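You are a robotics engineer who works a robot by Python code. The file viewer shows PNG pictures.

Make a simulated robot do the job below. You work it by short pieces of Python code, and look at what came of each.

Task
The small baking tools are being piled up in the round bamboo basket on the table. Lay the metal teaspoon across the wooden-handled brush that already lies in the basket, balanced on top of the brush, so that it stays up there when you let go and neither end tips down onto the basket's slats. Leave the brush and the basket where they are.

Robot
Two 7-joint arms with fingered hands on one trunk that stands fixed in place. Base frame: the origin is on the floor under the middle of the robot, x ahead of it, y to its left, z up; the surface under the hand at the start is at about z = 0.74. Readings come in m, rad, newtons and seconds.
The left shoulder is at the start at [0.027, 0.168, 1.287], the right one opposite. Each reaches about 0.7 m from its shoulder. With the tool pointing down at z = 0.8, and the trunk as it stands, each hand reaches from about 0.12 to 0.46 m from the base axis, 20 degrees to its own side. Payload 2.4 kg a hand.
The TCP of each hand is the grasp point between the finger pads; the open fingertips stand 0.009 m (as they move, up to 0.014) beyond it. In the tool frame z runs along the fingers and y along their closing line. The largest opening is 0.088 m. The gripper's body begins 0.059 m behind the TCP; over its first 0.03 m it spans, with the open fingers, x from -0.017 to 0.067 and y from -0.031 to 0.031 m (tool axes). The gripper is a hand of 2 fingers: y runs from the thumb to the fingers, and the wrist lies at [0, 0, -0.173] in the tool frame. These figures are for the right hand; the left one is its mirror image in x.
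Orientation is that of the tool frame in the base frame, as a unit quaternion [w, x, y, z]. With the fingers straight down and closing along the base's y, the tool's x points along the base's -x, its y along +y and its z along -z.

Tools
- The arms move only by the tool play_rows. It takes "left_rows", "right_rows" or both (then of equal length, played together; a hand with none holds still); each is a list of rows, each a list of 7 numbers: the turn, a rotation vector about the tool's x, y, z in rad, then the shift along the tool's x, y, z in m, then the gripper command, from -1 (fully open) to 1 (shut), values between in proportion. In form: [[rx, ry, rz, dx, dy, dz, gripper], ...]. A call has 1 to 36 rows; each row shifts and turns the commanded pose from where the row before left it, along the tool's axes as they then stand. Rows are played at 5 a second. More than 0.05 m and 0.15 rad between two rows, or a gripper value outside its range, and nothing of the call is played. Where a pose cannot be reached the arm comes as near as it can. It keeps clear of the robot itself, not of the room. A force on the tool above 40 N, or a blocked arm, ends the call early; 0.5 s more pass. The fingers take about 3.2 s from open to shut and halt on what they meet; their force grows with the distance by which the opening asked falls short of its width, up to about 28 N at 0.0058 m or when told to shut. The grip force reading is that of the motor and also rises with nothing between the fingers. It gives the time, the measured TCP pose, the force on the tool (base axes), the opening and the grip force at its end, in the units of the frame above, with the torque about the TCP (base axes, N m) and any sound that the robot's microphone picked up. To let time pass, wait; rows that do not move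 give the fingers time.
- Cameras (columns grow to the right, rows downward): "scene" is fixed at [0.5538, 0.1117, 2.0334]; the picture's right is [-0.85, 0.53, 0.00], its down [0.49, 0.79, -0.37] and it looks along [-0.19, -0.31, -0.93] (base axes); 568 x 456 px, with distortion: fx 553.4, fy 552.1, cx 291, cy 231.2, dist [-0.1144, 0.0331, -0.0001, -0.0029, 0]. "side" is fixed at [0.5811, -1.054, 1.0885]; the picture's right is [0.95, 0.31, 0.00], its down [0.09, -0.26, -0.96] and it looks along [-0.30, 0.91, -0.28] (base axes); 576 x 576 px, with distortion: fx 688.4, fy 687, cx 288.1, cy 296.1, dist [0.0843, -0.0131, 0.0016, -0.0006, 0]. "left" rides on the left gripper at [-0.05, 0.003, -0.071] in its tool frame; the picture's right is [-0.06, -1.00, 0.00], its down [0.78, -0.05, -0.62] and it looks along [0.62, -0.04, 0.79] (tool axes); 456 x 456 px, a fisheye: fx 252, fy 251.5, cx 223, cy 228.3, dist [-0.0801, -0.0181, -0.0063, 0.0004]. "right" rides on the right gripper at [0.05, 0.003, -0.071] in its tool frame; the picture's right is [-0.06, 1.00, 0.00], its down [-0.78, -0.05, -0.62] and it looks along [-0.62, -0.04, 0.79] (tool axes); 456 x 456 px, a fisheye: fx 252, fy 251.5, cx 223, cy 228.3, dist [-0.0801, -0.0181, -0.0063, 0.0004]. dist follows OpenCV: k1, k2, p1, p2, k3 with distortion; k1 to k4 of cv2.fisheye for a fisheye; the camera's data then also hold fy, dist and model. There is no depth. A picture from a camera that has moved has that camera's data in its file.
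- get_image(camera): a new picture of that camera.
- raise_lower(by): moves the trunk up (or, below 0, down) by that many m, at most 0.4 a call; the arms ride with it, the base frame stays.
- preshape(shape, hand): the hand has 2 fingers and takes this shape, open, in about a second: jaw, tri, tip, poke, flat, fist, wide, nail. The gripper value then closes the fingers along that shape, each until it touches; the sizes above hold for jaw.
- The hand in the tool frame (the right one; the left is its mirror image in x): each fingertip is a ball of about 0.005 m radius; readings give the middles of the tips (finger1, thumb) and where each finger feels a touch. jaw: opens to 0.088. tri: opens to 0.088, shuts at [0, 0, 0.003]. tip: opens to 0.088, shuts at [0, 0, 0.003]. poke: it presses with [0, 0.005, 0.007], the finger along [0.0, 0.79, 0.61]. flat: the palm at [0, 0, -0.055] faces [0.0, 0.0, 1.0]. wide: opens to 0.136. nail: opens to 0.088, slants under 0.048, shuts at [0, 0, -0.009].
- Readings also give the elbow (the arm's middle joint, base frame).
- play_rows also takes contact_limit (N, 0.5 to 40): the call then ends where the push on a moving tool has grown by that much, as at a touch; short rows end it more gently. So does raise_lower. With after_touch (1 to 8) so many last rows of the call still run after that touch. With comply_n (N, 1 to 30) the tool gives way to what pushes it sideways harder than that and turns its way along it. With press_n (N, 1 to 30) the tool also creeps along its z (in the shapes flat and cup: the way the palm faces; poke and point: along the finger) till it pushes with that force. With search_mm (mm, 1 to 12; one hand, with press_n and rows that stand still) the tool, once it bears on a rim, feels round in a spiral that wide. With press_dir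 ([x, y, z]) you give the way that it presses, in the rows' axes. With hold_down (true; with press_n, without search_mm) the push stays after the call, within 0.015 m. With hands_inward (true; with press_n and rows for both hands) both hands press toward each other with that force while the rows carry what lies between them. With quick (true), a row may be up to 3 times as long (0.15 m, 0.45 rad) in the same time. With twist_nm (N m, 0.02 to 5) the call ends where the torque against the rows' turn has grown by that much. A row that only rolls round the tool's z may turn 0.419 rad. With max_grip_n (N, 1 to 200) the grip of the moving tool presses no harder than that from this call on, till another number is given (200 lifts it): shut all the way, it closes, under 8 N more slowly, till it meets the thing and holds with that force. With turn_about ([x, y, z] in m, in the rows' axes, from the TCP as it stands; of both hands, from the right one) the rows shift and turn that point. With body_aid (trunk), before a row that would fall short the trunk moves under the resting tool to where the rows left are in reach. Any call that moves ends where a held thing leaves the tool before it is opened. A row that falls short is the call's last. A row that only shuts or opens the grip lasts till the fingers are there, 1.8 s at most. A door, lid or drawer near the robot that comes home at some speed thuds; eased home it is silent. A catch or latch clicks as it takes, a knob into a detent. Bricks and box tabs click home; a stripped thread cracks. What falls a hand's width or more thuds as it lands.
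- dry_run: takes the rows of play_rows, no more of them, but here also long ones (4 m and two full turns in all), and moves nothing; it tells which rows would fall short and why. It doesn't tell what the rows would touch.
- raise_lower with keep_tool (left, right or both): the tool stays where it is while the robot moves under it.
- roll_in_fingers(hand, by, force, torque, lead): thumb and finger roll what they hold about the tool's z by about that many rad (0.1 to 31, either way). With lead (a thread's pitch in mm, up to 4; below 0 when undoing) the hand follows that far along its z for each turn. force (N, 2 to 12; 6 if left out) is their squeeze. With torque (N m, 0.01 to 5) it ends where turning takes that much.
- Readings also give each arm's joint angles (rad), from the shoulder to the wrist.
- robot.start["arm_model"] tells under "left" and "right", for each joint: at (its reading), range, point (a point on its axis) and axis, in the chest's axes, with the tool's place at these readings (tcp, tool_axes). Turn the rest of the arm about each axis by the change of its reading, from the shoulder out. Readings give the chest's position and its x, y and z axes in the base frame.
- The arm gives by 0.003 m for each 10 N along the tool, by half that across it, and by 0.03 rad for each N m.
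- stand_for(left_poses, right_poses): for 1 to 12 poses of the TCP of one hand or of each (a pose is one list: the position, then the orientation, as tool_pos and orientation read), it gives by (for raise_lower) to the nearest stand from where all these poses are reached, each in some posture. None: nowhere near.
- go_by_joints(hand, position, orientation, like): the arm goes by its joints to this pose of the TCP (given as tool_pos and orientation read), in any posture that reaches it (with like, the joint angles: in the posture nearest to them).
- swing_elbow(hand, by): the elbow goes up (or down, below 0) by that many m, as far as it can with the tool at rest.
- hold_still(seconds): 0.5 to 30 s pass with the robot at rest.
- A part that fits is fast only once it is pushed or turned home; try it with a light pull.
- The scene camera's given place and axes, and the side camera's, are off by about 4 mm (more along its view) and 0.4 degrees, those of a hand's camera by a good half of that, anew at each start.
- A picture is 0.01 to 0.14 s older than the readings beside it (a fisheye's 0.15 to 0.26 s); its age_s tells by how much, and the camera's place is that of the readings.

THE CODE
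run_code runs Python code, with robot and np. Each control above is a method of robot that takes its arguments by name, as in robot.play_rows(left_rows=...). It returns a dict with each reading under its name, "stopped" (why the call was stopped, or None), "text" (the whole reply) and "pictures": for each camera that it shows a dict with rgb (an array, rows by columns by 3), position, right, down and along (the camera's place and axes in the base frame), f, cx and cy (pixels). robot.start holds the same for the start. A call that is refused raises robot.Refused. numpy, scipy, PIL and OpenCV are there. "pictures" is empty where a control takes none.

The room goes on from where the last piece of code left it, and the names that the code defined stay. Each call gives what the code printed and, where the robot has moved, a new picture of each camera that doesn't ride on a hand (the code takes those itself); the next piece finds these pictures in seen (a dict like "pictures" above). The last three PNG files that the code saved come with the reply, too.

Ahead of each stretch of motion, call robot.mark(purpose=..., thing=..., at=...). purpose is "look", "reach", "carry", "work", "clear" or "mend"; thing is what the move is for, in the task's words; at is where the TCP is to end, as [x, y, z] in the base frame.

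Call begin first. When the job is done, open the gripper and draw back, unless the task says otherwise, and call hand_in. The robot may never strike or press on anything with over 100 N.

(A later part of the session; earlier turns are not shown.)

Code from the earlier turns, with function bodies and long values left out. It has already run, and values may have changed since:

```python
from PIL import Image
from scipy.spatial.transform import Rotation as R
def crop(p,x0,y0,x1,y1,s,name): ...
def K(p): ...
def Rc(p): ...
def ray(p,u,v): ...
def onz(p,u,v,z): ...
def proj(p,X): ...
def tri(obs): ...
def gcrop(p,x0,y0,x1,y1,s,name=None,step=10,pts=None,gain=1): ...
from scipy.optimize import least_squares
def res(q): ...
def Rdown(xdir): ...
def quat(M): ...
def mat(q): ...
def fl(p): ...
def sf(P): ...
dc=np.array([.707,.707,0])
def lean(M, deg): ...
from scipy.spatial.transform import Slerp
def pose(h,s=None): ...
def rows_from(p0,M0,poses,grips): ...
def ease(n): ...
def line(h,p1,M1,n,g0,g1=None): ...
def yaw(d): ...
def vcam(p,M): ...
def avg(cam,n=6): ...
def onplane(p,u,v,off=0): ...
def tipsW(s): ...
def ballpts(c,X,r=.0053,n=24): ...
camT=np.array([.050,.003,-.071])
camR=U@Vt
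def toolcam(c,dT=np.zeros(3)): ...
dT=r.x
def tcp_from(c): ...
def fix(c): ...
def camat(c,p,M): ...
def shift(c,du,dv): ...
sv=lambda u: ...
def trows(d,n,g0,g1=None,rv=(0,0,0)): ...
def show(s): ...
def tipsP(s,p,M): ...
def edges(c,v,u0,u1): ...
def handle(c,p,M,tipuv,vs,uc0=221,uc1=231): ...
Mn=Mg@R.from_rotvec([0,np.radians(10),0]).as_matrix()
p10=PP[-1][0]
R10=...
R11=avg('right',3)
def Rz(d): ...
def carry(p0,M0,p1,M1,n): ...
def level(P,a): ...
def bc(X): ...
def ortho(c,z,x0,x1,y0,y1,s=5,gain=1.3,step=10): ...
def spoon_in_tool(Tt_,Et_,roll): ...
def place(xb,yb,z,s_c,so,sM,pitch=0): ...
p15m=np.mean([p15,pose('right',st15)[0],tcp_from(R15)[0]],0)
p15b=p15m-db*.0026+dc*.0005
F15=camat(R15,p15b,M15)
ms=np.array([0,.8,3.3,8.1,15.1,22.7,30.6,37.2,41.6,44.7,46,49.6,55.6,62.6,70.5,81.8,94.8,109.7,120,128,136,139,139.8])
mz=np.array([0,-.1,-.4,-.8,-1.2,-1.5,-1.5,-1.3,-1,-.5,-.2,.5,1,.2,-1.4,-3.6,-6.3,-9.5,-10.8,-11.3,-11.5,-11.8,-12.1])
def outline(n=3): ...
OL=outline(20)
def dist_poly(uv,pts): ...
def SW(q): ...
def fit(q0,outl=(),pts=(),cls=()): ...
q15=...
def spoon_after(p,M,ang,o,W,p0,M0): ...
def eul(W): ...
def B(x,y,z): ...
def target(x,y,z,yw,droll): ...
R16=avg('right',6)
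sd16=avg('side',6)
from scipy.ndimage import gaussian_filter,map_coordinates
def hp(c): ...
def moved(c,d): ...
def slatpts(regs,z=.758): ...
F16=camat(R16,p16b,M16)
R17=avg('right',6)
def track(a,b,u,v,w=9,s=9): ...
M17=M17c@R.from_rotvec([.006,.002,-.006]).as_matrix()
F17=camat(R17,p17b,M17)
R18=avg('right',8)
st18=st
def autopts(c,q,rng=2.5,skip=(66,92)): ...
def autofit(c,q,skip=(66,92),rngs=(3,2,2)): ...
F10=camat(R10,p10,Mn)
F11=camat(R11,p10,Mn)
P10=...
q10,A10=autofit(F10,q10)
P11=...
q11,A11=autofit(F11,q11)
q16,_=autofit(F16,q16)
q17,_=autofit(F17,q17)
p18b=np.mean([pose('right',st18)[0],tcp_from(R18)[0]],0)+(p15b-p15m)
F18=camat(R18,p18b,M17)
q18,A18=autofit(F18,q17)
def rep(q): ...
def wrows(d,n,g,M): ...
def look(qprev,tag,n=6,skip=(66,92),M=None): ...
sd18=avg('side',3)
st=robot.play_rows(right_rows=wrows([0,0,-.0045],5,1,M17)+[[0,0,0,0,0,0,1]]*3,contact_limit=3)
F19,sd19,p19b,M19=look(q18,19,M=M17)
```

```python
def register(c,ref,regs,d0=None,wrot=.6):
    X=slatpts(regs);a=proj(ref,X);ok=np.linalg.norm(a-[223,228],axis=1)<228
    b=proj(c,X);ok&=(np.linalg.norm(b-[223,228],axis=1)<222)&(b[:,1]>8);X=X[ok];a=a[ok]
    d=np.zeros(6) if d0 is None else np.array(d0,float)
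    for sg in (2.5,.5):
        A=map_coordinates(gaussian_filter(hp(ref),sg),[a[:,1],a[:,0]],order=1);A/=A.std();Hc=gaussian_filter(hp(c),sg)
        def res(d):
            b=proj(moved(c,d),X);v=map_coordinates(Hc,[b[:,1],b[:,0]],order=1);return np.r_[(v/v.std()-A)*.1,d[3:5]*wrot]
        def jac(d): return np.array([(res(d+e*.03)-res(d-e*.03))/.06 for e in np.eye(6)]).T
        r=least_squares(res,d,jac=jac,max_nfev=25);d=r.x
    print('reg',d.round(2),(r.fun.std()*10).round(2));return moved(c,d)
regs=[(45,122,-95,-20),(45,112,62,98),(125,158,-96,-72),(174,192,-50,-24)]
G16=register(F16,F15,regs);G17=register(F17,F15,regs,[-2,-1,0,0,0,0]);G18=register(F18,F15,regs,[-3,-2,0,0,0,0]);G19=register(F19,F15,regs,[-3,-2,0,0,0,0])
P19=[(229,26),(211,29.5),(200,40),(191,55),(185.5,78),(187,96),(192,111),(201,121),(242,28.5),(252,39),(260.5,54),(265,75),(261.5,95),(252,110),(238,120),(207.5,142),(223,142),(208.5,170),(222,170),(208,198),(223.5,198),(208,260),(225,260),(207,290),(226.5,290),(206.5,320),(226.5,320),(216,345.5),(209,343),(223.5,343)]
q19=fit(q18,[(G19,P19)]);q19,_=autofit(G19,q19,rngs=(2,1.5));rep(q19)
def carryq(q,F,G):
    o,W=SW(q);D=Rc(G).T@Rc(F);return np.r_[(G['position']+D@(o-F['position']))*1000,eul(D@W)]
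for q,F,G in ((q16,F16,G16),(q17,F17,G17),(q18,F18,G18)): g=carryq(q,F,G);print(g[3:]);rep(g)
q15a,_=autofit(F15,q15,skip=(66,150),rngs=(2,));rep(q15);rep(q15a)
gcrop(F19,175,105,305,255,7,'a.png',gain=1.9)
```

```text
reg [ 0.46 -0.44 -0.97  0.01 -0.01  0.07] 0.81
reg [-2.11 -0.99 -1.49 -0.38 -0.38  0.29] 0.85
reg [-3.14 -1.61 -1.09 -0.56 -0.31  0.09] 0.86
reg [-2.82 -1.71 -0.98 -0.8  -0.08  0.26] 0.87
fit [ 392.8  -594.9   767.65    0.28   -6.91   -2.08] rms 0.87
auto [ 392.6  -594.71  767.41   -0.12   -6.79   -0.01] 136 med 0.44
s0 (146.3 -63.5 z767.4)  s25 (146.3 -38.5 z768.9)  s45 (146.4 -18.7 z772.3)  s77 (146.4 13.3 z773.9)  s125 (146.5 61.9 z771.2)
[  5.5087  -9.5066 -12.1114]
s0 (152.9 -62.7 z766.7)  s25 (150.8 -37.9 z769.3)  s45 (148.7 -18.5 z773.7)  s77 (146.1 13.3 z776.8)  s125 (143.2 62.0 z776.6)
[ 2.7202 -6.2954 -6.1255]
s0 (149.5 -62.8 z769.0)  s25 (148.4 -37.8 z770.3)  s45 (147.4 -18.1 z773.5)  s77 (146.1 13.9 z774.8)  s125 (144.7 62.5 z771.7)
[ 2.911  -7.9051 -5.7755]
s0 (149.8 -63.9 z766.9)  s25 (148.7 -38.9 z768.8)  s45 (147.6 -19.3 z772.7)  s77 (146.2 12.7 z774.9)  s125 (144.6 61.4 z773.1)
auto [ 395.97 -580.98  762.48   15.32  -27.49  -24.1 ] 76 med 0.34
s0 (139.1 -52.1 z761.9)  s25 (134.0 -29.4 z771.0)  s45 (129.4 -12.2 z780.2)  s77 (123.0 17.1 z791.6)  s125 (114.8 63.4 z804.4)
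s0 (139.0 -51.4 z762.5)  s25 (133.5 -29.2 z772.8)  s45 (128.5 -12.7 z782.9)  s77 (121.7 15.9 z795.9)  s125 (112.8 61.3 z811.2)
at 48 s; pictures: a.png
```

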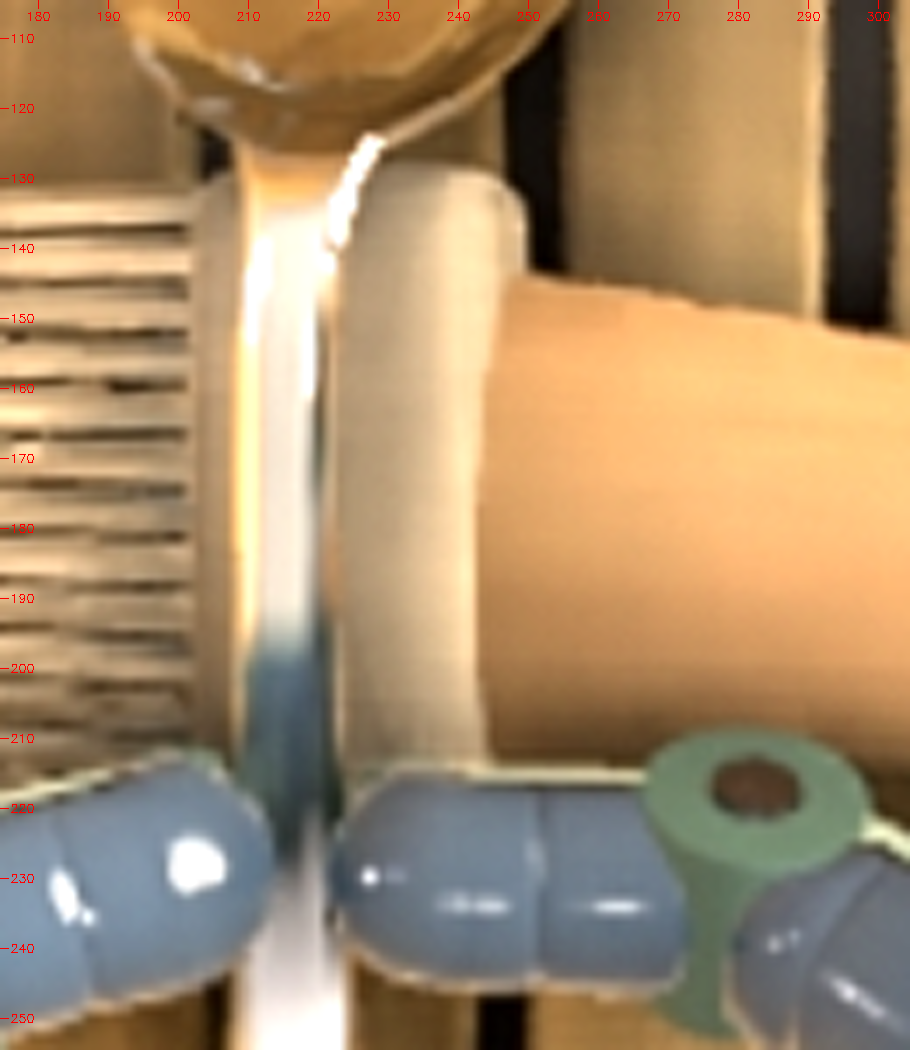

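```python
def toolpose(G):
    M=Rc(G).T@camR;return G['position']-M@(camT+dT),M
def cfit(G,q,dz=0):
    p,M=toolpose(G)
    for rg in (2,1.5):
        P=autopts(G,q,rg)
        def res(q):
            o,W=SW(q);t=M.T@(o+W@np.array([.0795,0,-.0045])-p)*1000
            return np.r_[dist_poly(proj(G,o+OL@W.T),P),[(t[2]+4.7-dz)*1.]*40]
        q=least_squares(res,q,loss='soft_l1',f_scale=.6).x
    o,W=SW(q);print(q[3:],M.T@(o+W@np.array([.0795,0,-.0045])-p)*1000,'tcp',bc(p),p[2]);rep(q);return q
Q={}
for k,q,F,G,dz in ((16,q16,F16,G16,0),(17,q17,F17,G17,0),(18,q17,F17,G18,0),(19,q19,G19,G19,-.3)): Q[k]=cfit(G,carryq(q,F,G),dz)
Image.fromarray(np.vstack([np.hstack([gcrop(c,200,y0,245,y0+25,7,gain=1.5,step=5) for c in (F16,F17,F18,F19)]) for y0 in (18,114,330)])).save('a.png')
Image.fromarray(np.vstack([np.hstack([ortho(G,.768,125,180,-32,22,9,gain=1.7) for G in gg]) for gg in ((G16,G17),(G18,G19))])).save('b.png')
```

```text
[  5.4102  -9.3168 -11.8208] [-2.1843 -1.4791 -4.5823] tcp [146.0815  12.6593] 0.7717691809317753
s0 (152.7 -62.7 z767.2)  s25 (150.7 -37.9 z769.8)  s45 (148.6 -18.4 z774.0)  s77 (146.1 13.4 z777.1)  s125 (143.2 62.1 z776.7)
[ 2.6847 -6.2236 -6.1142] [-2.1415 -2.0808 -4.6348] tcp [145.4239  13.1209] 0.7693496345028283
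s0 (149.3 -62.8 z769.3)  s25 (148.3 -37.8 z770.6)  s45 (147.3 -18.0 z773.8)  s77 (146.0 14.0 z775.0)  s125 (144.6 62.6 z771.9)
[ 2.5271 -6.9028 -5.6112] [-2.169  -2.1341 -4.567 ] tcp [145.3589  12.9206] 0.7696423852321994
s0 (149.2 -62.9 z768.6)  s25 (148.2 -37.9 z770.1)  s45 (147.2 -18.2 z773.6)  s77 (146.0 13.8 z775.2)  s125 (144.7 62.4 z772.7)
[-0.1101 -6.7941  0.0794] [-2.2592 -2.129  -4.918 ] tcp [145.7203  12.2483] 0.7682300179502336
s0 (146.2 -63.4 z767.7)  s25 (146.2 -38.4 z769.1)  s45 (146.3 -18.7 z772.6)  s77 (146.3 13.3 z774.1)  s125 (146.4 62.0 z771.4)
at 48 s; pictures: a.png, b.png
```

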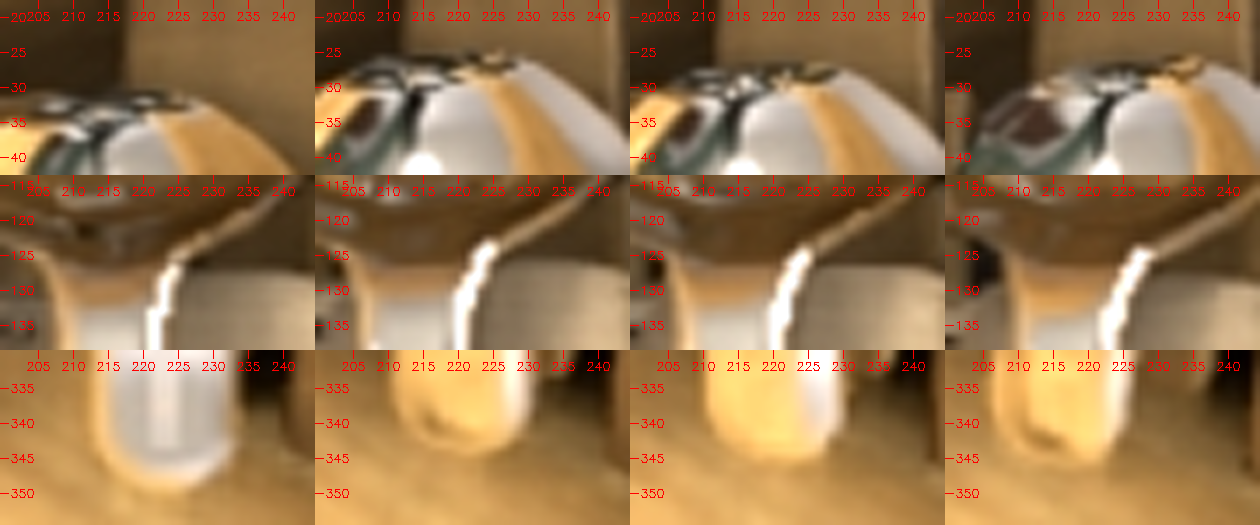

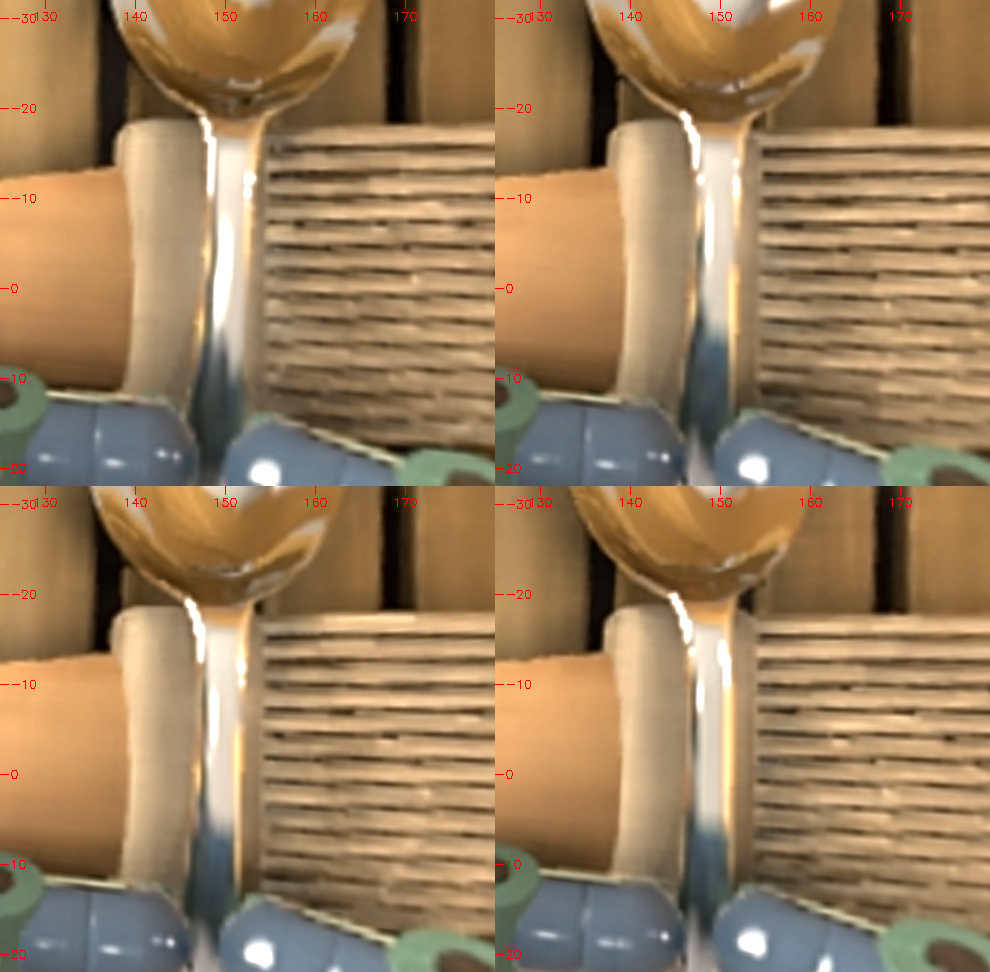

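```python
st=robot.play_rows(right_rows=wrows(dc*.0009+[0,0,.002],3,1,M17)+[[0,0,0,0,0,0,1]]*3);show(st)
F20,sd20,p20b,M20=look(q19,20,M=M17)
print(p20b-p19b,track(sd19,sd20,203,490),[track(sd19,sd20,*b,w=5) for b in ((307,443),(351,454))])
G20=register(F20,F15,regs,[-3,-2,-1,0,0,0]);Q[20]=cfit(G20,autofit(G20,Q[19]+[.3,.3,.5,0,-.5,0],rngs=(4,3))[0])
Image.fromarray(np.hstack([gcrop(c,160,5,290,355,3,gain=1.5,step=20,pts=P) for c,P in ((F19,None),(F20,None),(F20,proj(G20,SW(Q[20])[0]+outline(2)@SW(Q[20])[1].T)))])).save('b.png')
```

```text
time_s: 49.5
right_tool_pos: [0.4512, -0.5384, 0.7719]
right_orientation: [-0.086, -0.391, 0.896, -0.192]
right_contact_force: [0.7, -0.7, 0.3]
right_mean force: [-0.13, -0.23, -0.18]
right_torque: [-0.04, -0.04, -0.03]
right_gripper_width: 0.0003
right_grip_force: 4.8
right_shape: nail
right_fingertips: [[-0.0001, 0.0055, -0.0088], [0.0004, -0.0083, -0.0093]]
right_touch: [[-0.0035, 0.0021, -0.0027], [-0.0025, -0.0039, -0.0039]]
right_joint angles: [1.243, 0.857, -1.152, 0.529, 0.944, -1.229, -2.642]
right_elbow: [0.2297, -0.3556, 0.9898]
right joints allow a turn about the tool's z of: [5.76, -0.349]
trunk travel left (down, up): [-0.294, 0.556]
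chest position: [0.0331, -0.0012, 1.0669]
chest axes: [[0.9926, 0.0001, -0.1214], [-0.0001, 1.0, 0.0008], [0.1214, -0.0007, 0.9926]]
[0.0012 0.0015 0.0023] (array([1.89, 0.25]), np.float32(0.95)) [(array([ 1.63, -2.24]), np.float32(0.73)), (array([ 1.1 , -2.23]), np.float32(0.86))]
reg [-4.14 -2.38 -1.56 -0.65 -0.27 -0.42] 0.86
auto [ 393.98 -594.78  767.71    0.01   -6.58   -2.12] 76 med 1.01
[ 0.889  -8.4704 -2.3871] [-2.4966 -2.8663 -4.7197] tcp [145.2694  12.8035] 0.7700432481457842
s0 (147.7 -62.5 z767.1)  s25 (147.4 -37.5 z769.3)  s45 (147.0 -17.9 z773.3)  s77 (146.6 14.1 z775.8)  s125 (146.2 62.8 z774.5)
at 50 s; pictures: scene, side, b.png
```

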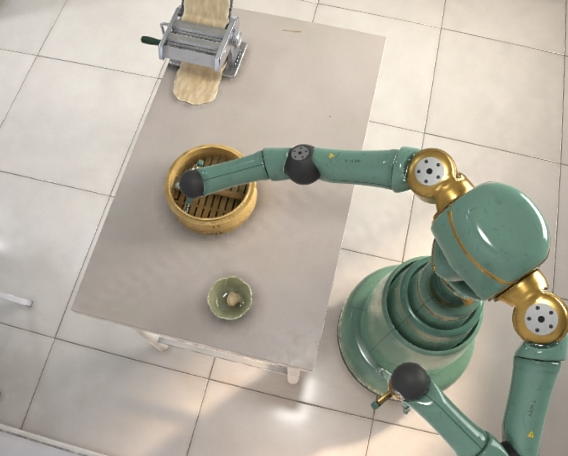

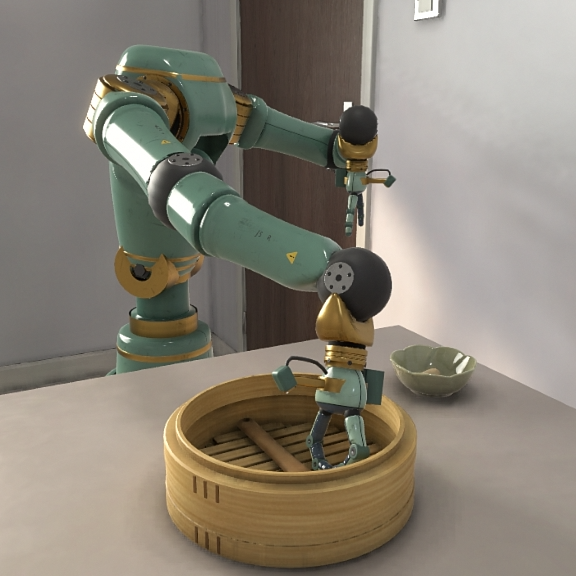

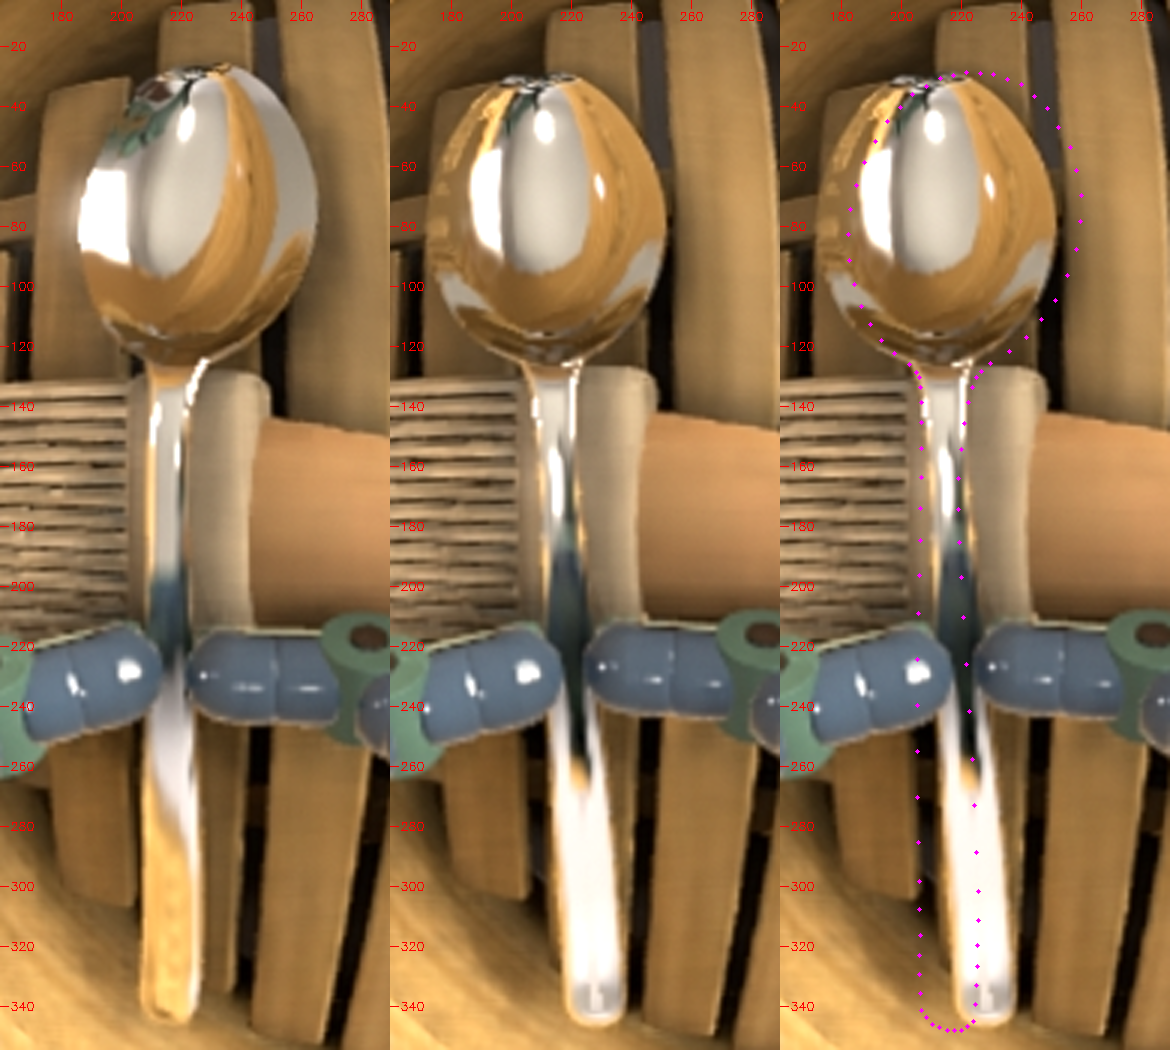

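```python
P20=[(210,29),(196,32.5),(184,44),(176,60),(172,80),(175,99),(183,112),(194,120.5),(224,31.5),(238,44),(247,59),(251.7,80),(249.5,98),(242,112),(232,120.5),(207,140),(224,140),(209.5,170),(224,170),(211,198),(226.5,198),(213,260),(233,260),(214.5,290),(235.5,290),(217,325),(238,325),(228,346.7),(221,344.5),(235,344.5)]
q20=fit(Q[16],[(G20,P20)]);q20,_=autofit(G20,q20,rngs=(2,1.5));rep(q20)
p,M=toolpose(G20);o,W=SW(q20);print(M.T@(o+W@np.array([.0795,0,-.0045])-p)*1000)
Image.fromarray(np.hstack([ortho(G,.768,115,180,-70,90,6,gain=1.7) for G in (G19,G20)])).save('b.png')
```

```text
fit [ 397.68 -598.7   767.8     6.77   -7.11  -18.36] rms 0.63
auto [ 397.65 -599.01  767.6     6.63   -7.27  -17.5 ] 134 med 0.35
s0 (152.9 -62.9 z767.6)  s25 (150.5 -38.1 z769.3)  s45 (147.9 -18.5 z772.9)  s77 (144.8 13.3 z774.8)  s125 (141.7 61.9 z772.9)
[-2.0849 -0.9971 -4.0856]
at 50 s; pictures: b.png
```

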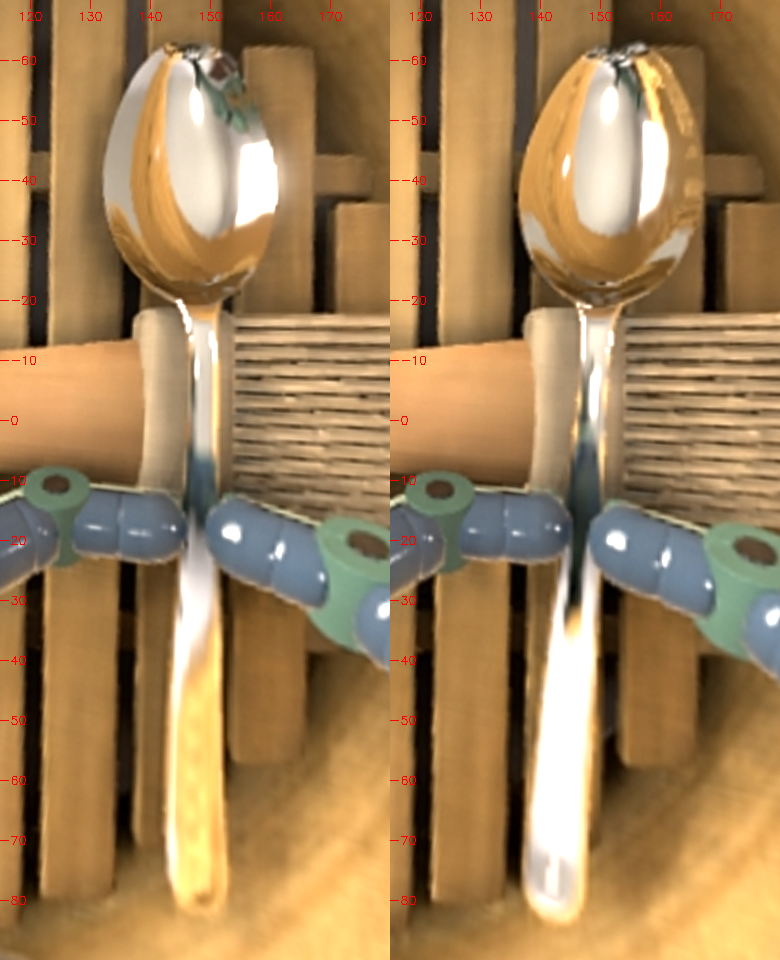

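```python
robot.mark(purpose='clear',thing='metal teaspoon',at=[.451,-.539,.774])
up=M17.T@np.array([0,0,1.])
st=robot.play_rows(right_rows=[fl([0,0,0,*(up*z),g]) for z,g in ((0,.86),(.0003,.76),(.0008,.68),(.001,.68),(0,.68),(0,.68),(0,.68))]);show(st)
F21,sd21,p21b,M21=look(q20,21,M=M17)
print(p21b-p20b,track(sd20,sd21,205,490))
gcrop(F21,0,0,456,456,2,'a.png',step=50)
Image.fromarray(np.hstack([gcrop(c,160,5,290,355,3,gain=1.5,step=20) for c in (F20,F21)])).save('b.png')
```

```text
time_s: 51.9
right_tool_pos: [0.4507, -0.5383, 0.7745]
right_orientation: [-0.086, -0.391, 0.896, -0.192]
right_contact_force: [-0.9, 0.1, 0.1]
right_mean force: [0.12, 0.32, 0.11]
right_torque: [0.0, -0.03, 0.03]
right_gripper_width: 0.0125
right_grip_force: 0.0
right_shape: nail
right_fingertips: [[0.0002, 0.0121, -0.0095], [0.0002, -0.0121, -0.0091]]
right_joint angles: [1.239, 0.874, -1.152, 0.567, 0.942, -1.244, -2.627]
right_elbow: [0.2274, -0.3603, 0.9911]
right joints allow a turn about the tool's z of: [5.76, -0.349]
trunk travel left (down, up): [-0.294, 0.556]
chest position: [0.0331, -0.0012, 1.0669]
chest axes: [[0.9926, 0.0001, -0.1215], [0.0, 1.0, 0.0007], [0.1215, -0.0007, 0.9926]]
[-0.0007  0.0007  0.0031] (array([0.06, 0.01]), np.float32(0.99))
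at 52 s; pictures: scene, side, a.png, b.png
```

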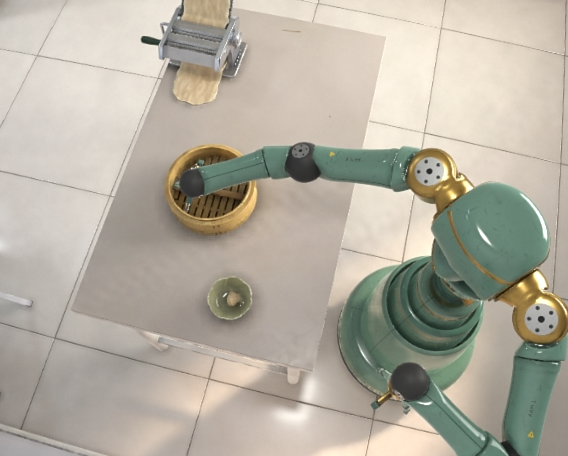

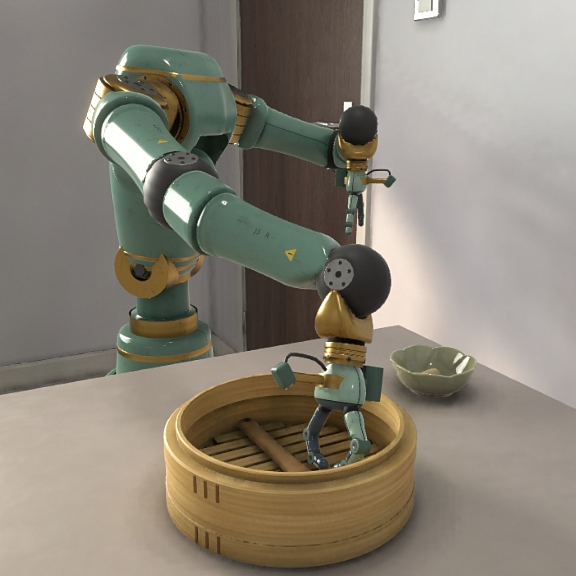

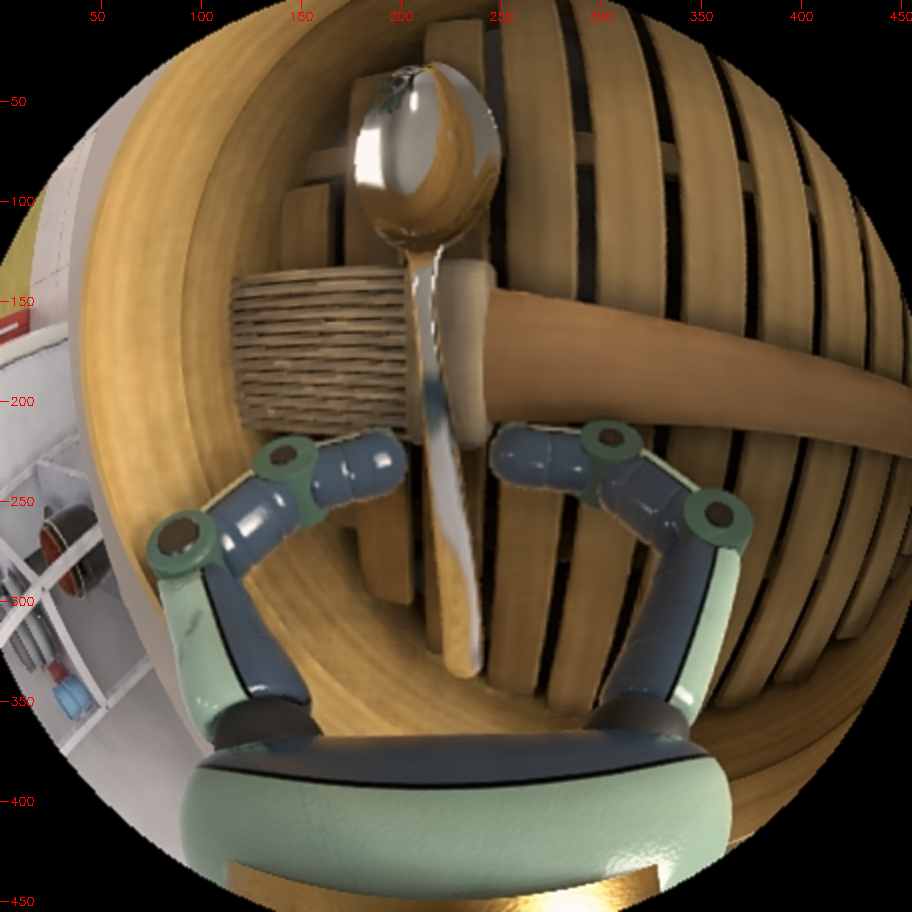

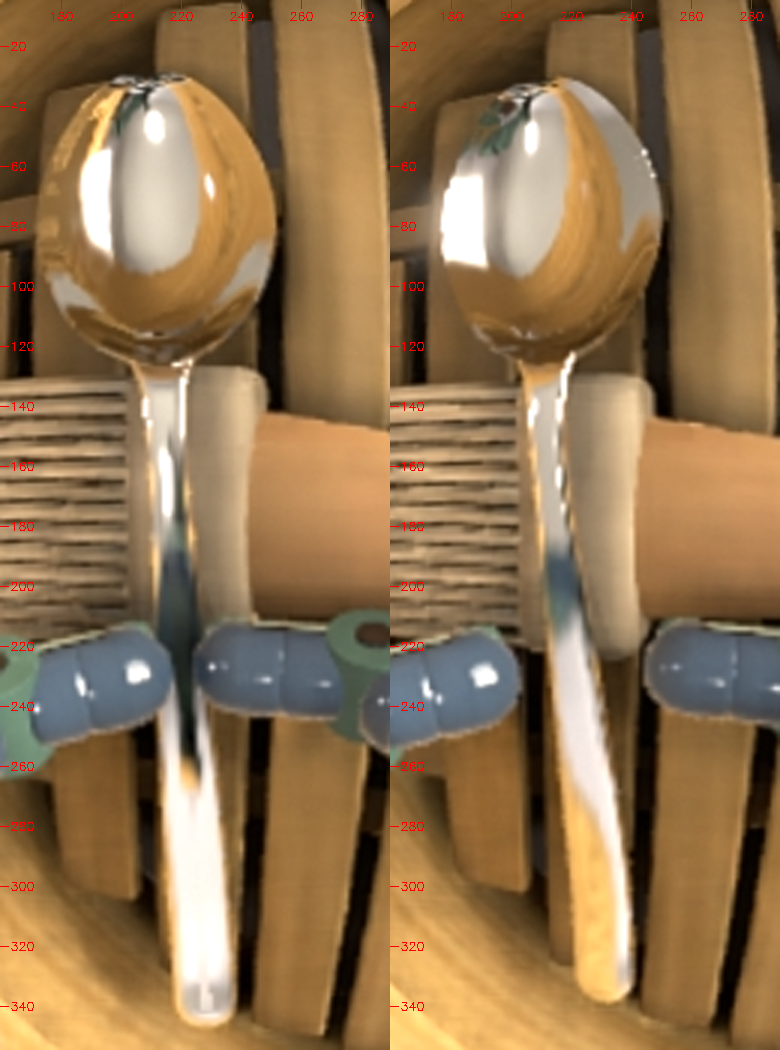

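```python
G21=register(F21,F15,regs,[-4,-2.5,-1.5,0,0,0])
P21=[(213,30.5),(198,35),(188,45),(180,60),(176,80),(178,97),(184,111),(194,120.5),(226,33),(238,44),(246.5,59),(250.3,77),(247.5,96),(240,110),(228,120),(204.5,142),(219.5,142),(207,170),(220,170),(209.5,198),(224,198),(215,260),(233.5,260),(218,290),(238,290),(221,320),(240.5,320),(232,338.7),(225,336.5),(238,336)]
q21=fit(q20,[(G21,P21)]);q21,_=autofit(G21,q21,rngs=(2,1.5),skip=(0,0));rep(q21)
Image.fromarray(np.hstack([ortho(G,.768,115,180,-70,90,6,gain=1.7) for G in (G19,G20,G21)])).save('b.png')
gcrop(F21,160,20,270,350,4,'a.png',gain=1.5,step=20,pts=proj(G21,SW(q21)[0]+outline(2)@SW(q21)[1].T))
```

```text
reg [-3.49 -3.38 -1.26 -0.09  0.2  -1.79] 0.82
fit [ 396.83 -599.54  768.42    4.91   -6.21   -1.93] rms 0.62
auto [ 396.96 -599.7   767.9     4.91   -6.35   -0.39] 145 med 0.31
s0 (152.9 -63.9 z767.9)  s25 (150.8 -39.0 z769.2)  s45 (149.1 -19.3 z772.5)  s77 (146.3 12.6 z773.8)  s125 (142.2 61.1 z770.7)
at 52 s; pictures: b.png, a.png
```

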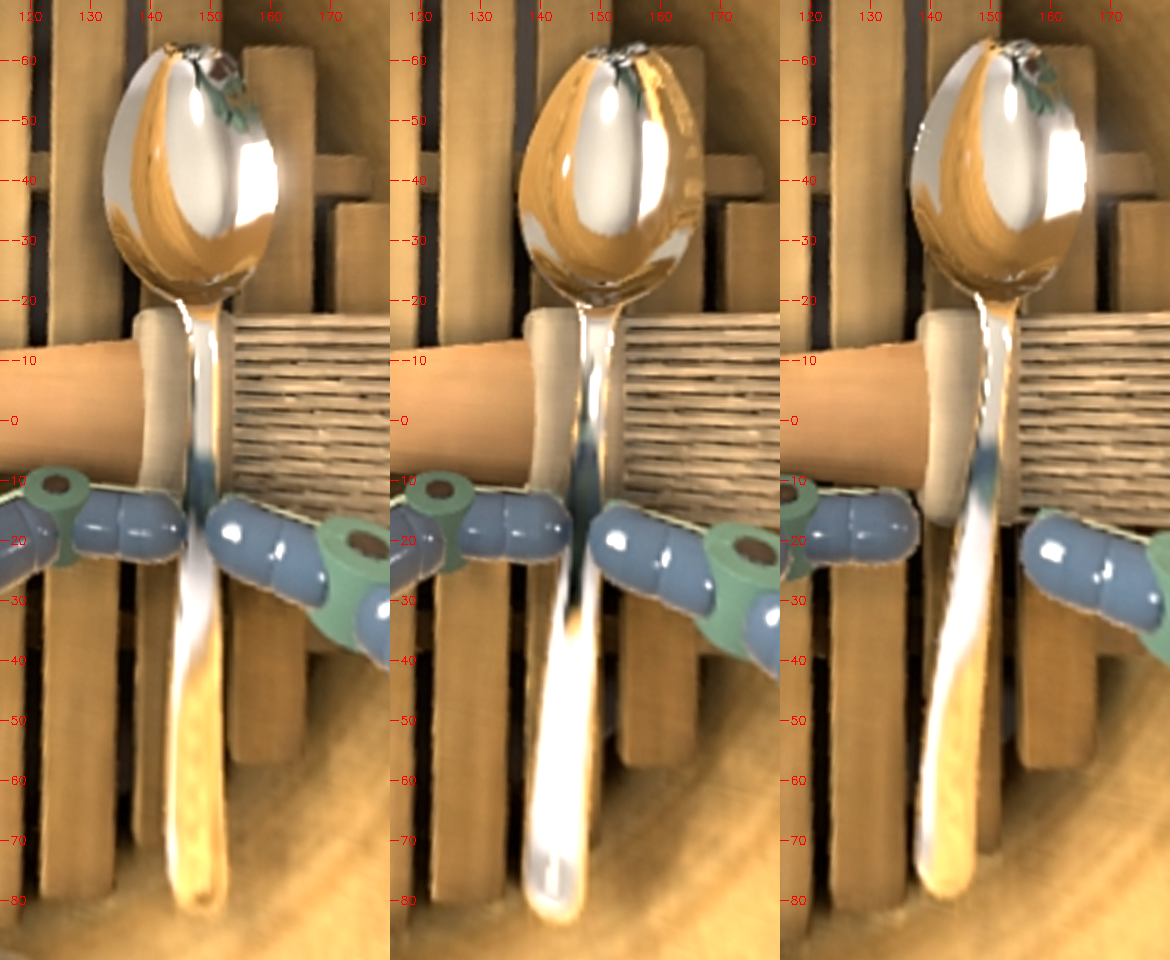

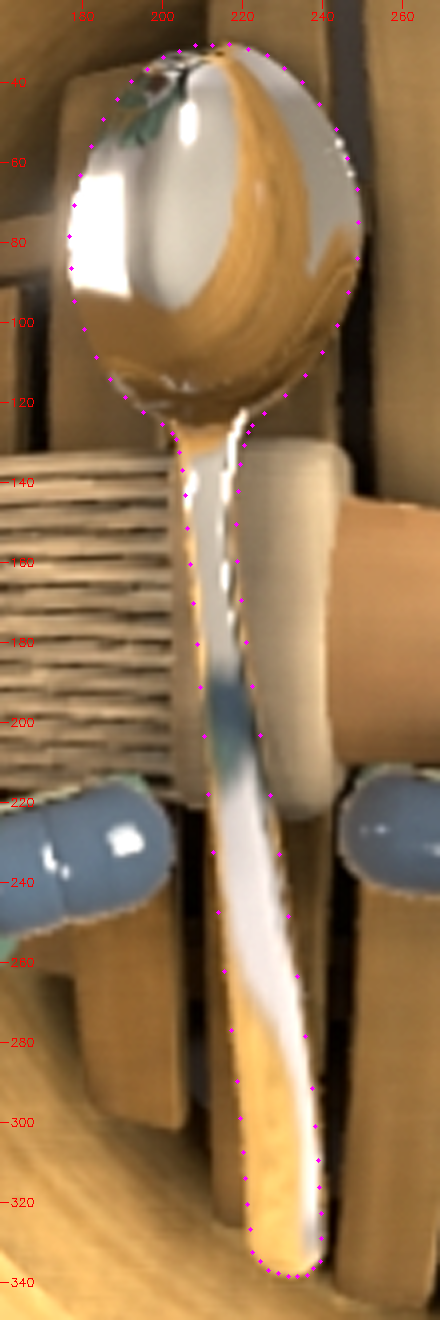

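```python
def to_base(G,p_true,M_true):
    p,M=toolpose(G);D=M_true@M.T
    return (lambda X:p_true+D@(X-p)),D
p21=p21b-(p15b-p15m);f21,D21=to_base(G21,p21,M21)
o,W=SW(q21);oB,WB=f21(o),D21@W;print(eul(WB))
gl=np.array([.088,0,(np.interp(88,ms,mz)-1.2)/1000]);XB=oB+WB@gl
gt=np.array([0,-.0008,-.0088+.0025])
o10,W10=SW(q10);print('table grip, top s=77 in tool',Mn.T@(o10+W10@np.array([.077,0,np.interp(77,ms,mz)/1000])-p10))
def handM(yw,pitch,roll): return yaw(225+yw)@R.from_rotvec([0,np.radians(pitch),0]).as_matrix()@R.from_rotvec([np.radians(roll),0,0]).as_matrix()
ywS=eul(WB)[0]
for roll in (0,2,4,6,8):
    Mt=handM(ywS,6,roll);pt=XB-Mt@gt
    pip=pt+Mt@np.array([0,-.0395,-.030]);c0=f21(B(95.5,0,.8))
    print(roll,pt,sf([list(pt)+quat(Mt),list(pt+[.003,.003,.009])+quat(Mt)])['by'],np.linalg.norm((pip-c0)[:2])+.006,pip[2])
Image.fromarray(np.hstack([ortho(G21,z,150,230,-60,90,5,gain=1.1) for z in (.758,.79,.813)])).save('a.png')
```

```text
[ 5.9367 -6.4673 -0.4423]
table grip, top s=77 in tool [ 0.0014  0.0006 -0.0075]
0 [ 0.4577 -0.5302  0.7667] None 0.09916552960749847 0.7965152708757711
2 [ 0.4578 -0.5304  0.7667] None 0.09837269923864136 0.7978441243023381
4 [ 0.458  -0.5305  0.7666] None 0.0975356219461503 0.7991426421055758
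6 [ 0.4582 -0.5307  0.7666] None 0.09665544351961523 0.8004092422415624
8 [ 0.4584 -0.5308  0.7666] None 0.09573336797265523 0.8016423815531369
at 52 s; pictures: scene, side, a.png
```

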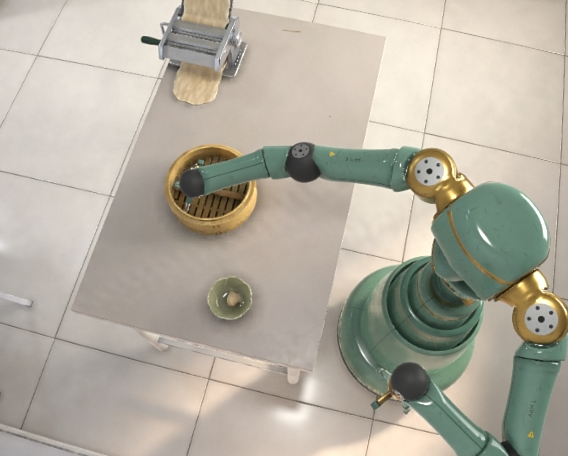

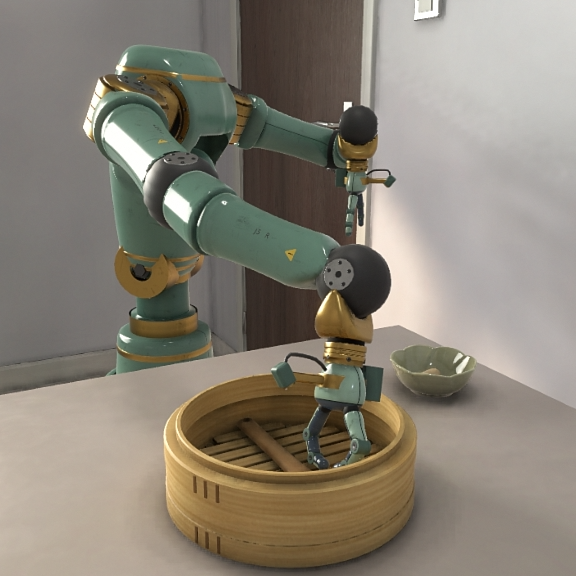

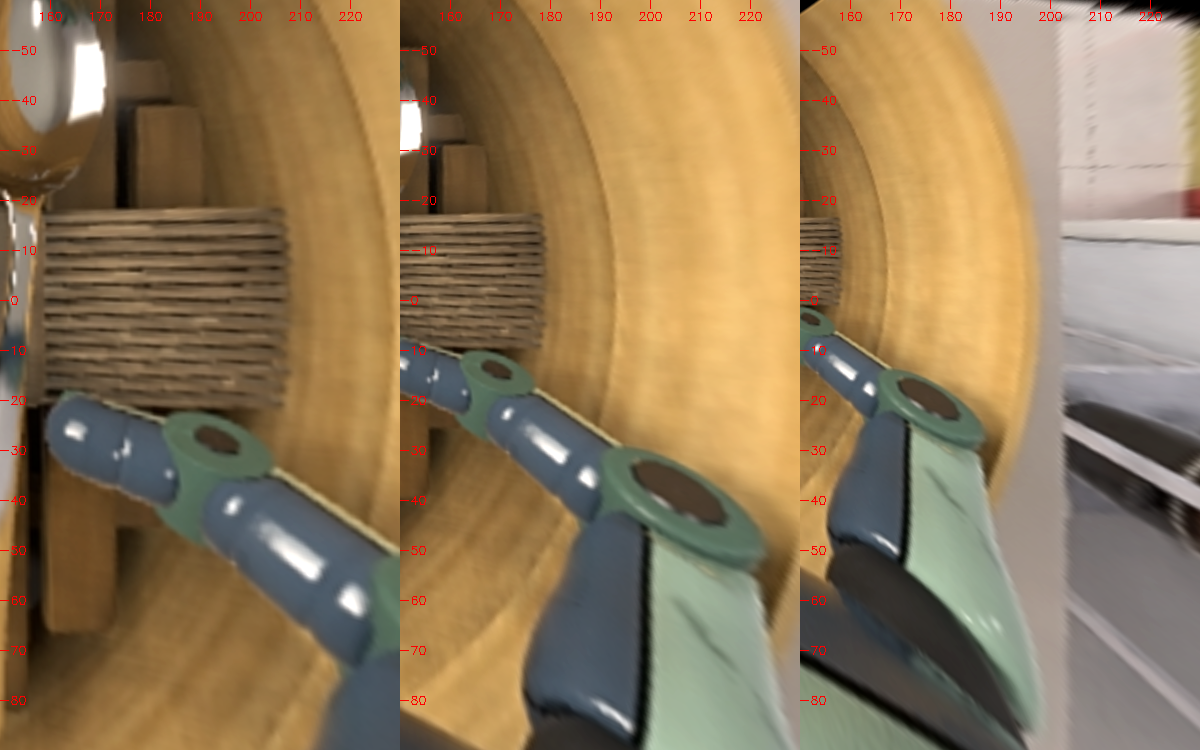

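```python
gt=np.array([0,-.0008,-.0058])
M22c=handM(ywS,6,15);p22=XB-M22c@gt
sl=Slerp([0,1],R.from_matrix([M21,M22c]));ts=np.clip(ease(8),0,1)
PP=[]
for t in ts:
    Mx=sl(t).as_matrix();G0=p21+M21@gt;X=G0+(XB-G0)*np.array([min(1,1.4*t),min(1,1.4*t),t**1.6]);PP.append((X-Mx@gt,Mx))
rr=rows_from(p21,M21,PP,[.68]*8)
d=robot.dry_run(right_rows=rr+rows_from(p22,M22c,[(p22+[.003,.003,.008],M22c),(p22+[.004,.004,-.003],handM(ywS,11,15))],[1,1]))['text'];print(d,p22)
if d.startswith('every'):
    robot.mark(purpose='mend',thing='metal teaspoon',at=fl(p22))
    st=robot.play_rows(right_rows=rr+[[0,0,0,0,0,0,.68]]*2,contact_limit=4);show(st)
    F22,sd22,p22b,M22=look(q21,22,M=M22c)
    G22=register(F22,F15,regs,[-4,-3,-1.5,0,0,-1])
    q22,_=autofit(G22,q21,rngs=(3,2,1.5),skip=(0,0));rep(q22)
    p,M=toolpose(G22)
    for q in (q21,q22): o,W=SW(q);print(M.T@(o+W@gl-p)*1000)
    gcrop(F22,100,0,350,350,3,'a.png',gain=1.5,step=20,pts=proj(G22,SW(q22)[0]+outline(2)@SW(q22)[1].T))
```

```text
every row is in reach
right fingertips at the last pose, as now bent (base frame): [[0.453, -0.519, 0.768], [0.471, -0.532, 0.774]] [ 0.4589 -0.5312  0.7672]
time_s: 54.1
right_tool_pos: [0.4582, -0.5324, 0.766]
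right_orientation: [0.009, -0.43, 0.892, -0.139]
right_contact_force: [0.7, 0.2, 0.6]
right_mean force: [-0.33, 0.1, 0.15]
right_torque: [-0.02, -0.01, 0.0]
right_gripper_width: 0.0125
right_grip_force: 0.1
right_shape: nail
right_fingertips: [[0.0002, 0.0121, -0.0095], [0.0002, -0.0121, -0.0091]]
right_joint angles: [1.197, 0.899, -1.031, 0.529, 1.119, -1.161, -2.845]
right_elbow: [0.2217, -0.362, 0.9866]
right joints allow a turn about the tool's z of: [5.934, -0.175]
trunk travel left (down, up): [-0.294, 0.556]
chest position: [0.033, -0.0013, 1.0669]
chest axes: [[0.9926, 0.0001, -0.1214], [0.0, 1.0, 0.0008], [0.1214, -0.0008, 0.9926]]
reg [-3.31 -1.74 -0.26 -0.02 -0.62 -2.06] 0.87
auto [ 397.28 -599.27  767.25    5.     -7.23   -0.82] 138 med 0.33
s0 (152.8 -63.4 z767.3)  s25 (150.6 -38.5 z768.9)  s45 (148.9 -18.9 z772.5)  s77 (146.2 13.0 z774.3)  s125 (142.0 61.5 z772.0)
[ 0.4067 -0.7949 -5.7301]
[ 0.0081 -0.8579 -6.4789]
at 54 s; pictures: scene, side, a.png
```

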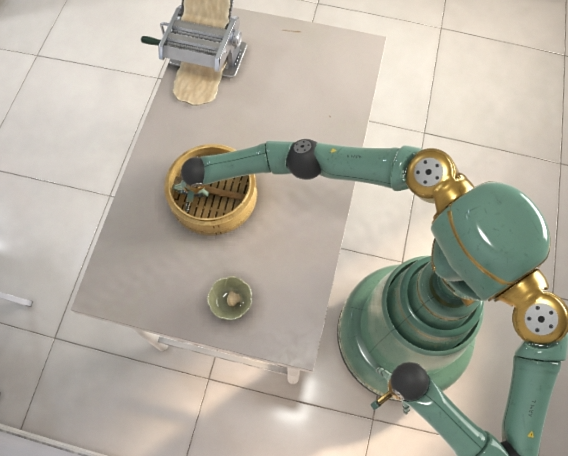

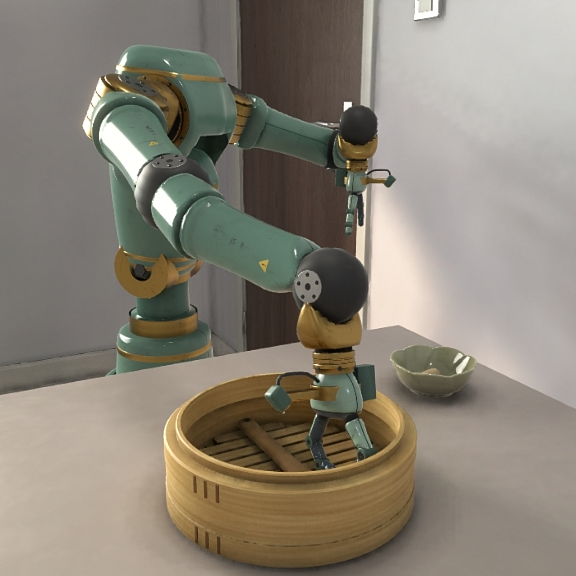

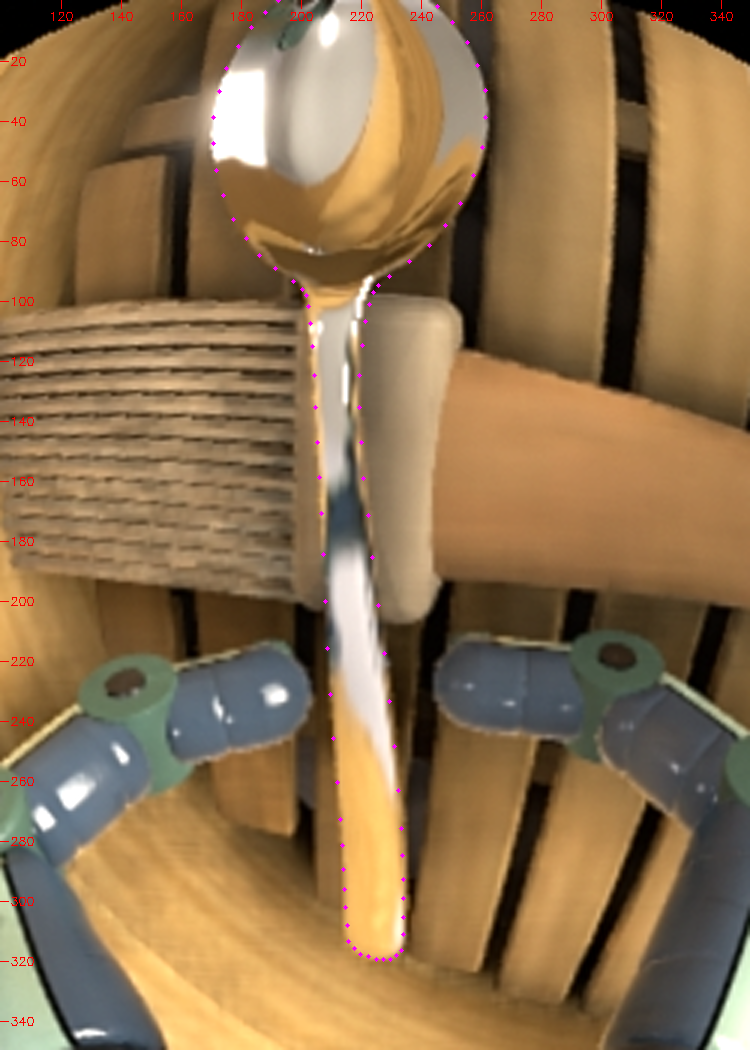

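```python
st=robot.play_rows(right_rows=[[0,0,0,0,0,0,1]]*4,max_grip_n=5);show(st)
F23,sd23,p23b,M23=look(q21,23,M=M22c)
G23=register(F23,F15,regs,[-3.3,-2,-.5,0,0,-2])
Image.fromarray(np.hstack([gcrop(c,140,0,300,350,3,gain=1.5,step=20) for c in (F22,F23)])).save('a.png')
```

```text
time_s: 55.7
right_tool_pos: [0.4581, -0.5324, 0.7665]
right_orientation: [0.009, -0.43, 0.892, -0.139]
right_contact_force: [-0.8, 0.1, 1.7]
right_mean force: [0.03, -0.17, 0.79]
right_torque: [0.01, 0.01, 0.02]
right_gripper_width: 0.0029
right_grip_force: 4.7
right_shape: nail
right_fingertips: [[-0.0005, 0.0063, -0.0087], [0.0001, -0.0073, -0.0086]]
right_touch: [[0.0001, 0.0025, -0.0069], [-0.0001, -0.0041, -0.0042]]
right_joint angles: [1.197, 0.901, -1.031, 0.529, 1.119, -1.161, -2.845]
right_elbow: [0.2217, -0.362, 0.9866]
right joints allow a turn about the tool's z of: [5.934, -0.175]
trunk travel left (down, up): [-0.294, 0.556]
chest position: [0.0329, -0.0011, 1.067]
chest axes: [[0.9926, 0.0001, -0.1213], [0.0, 1.0, 0.0007], [0.1213, -0.0007, 0.9926]]
reg [-3.57 -2.11 -0.12 -0.13 -0.48 -1.86] 0.88
at 56 s; pictures: scene, side, a.png
```

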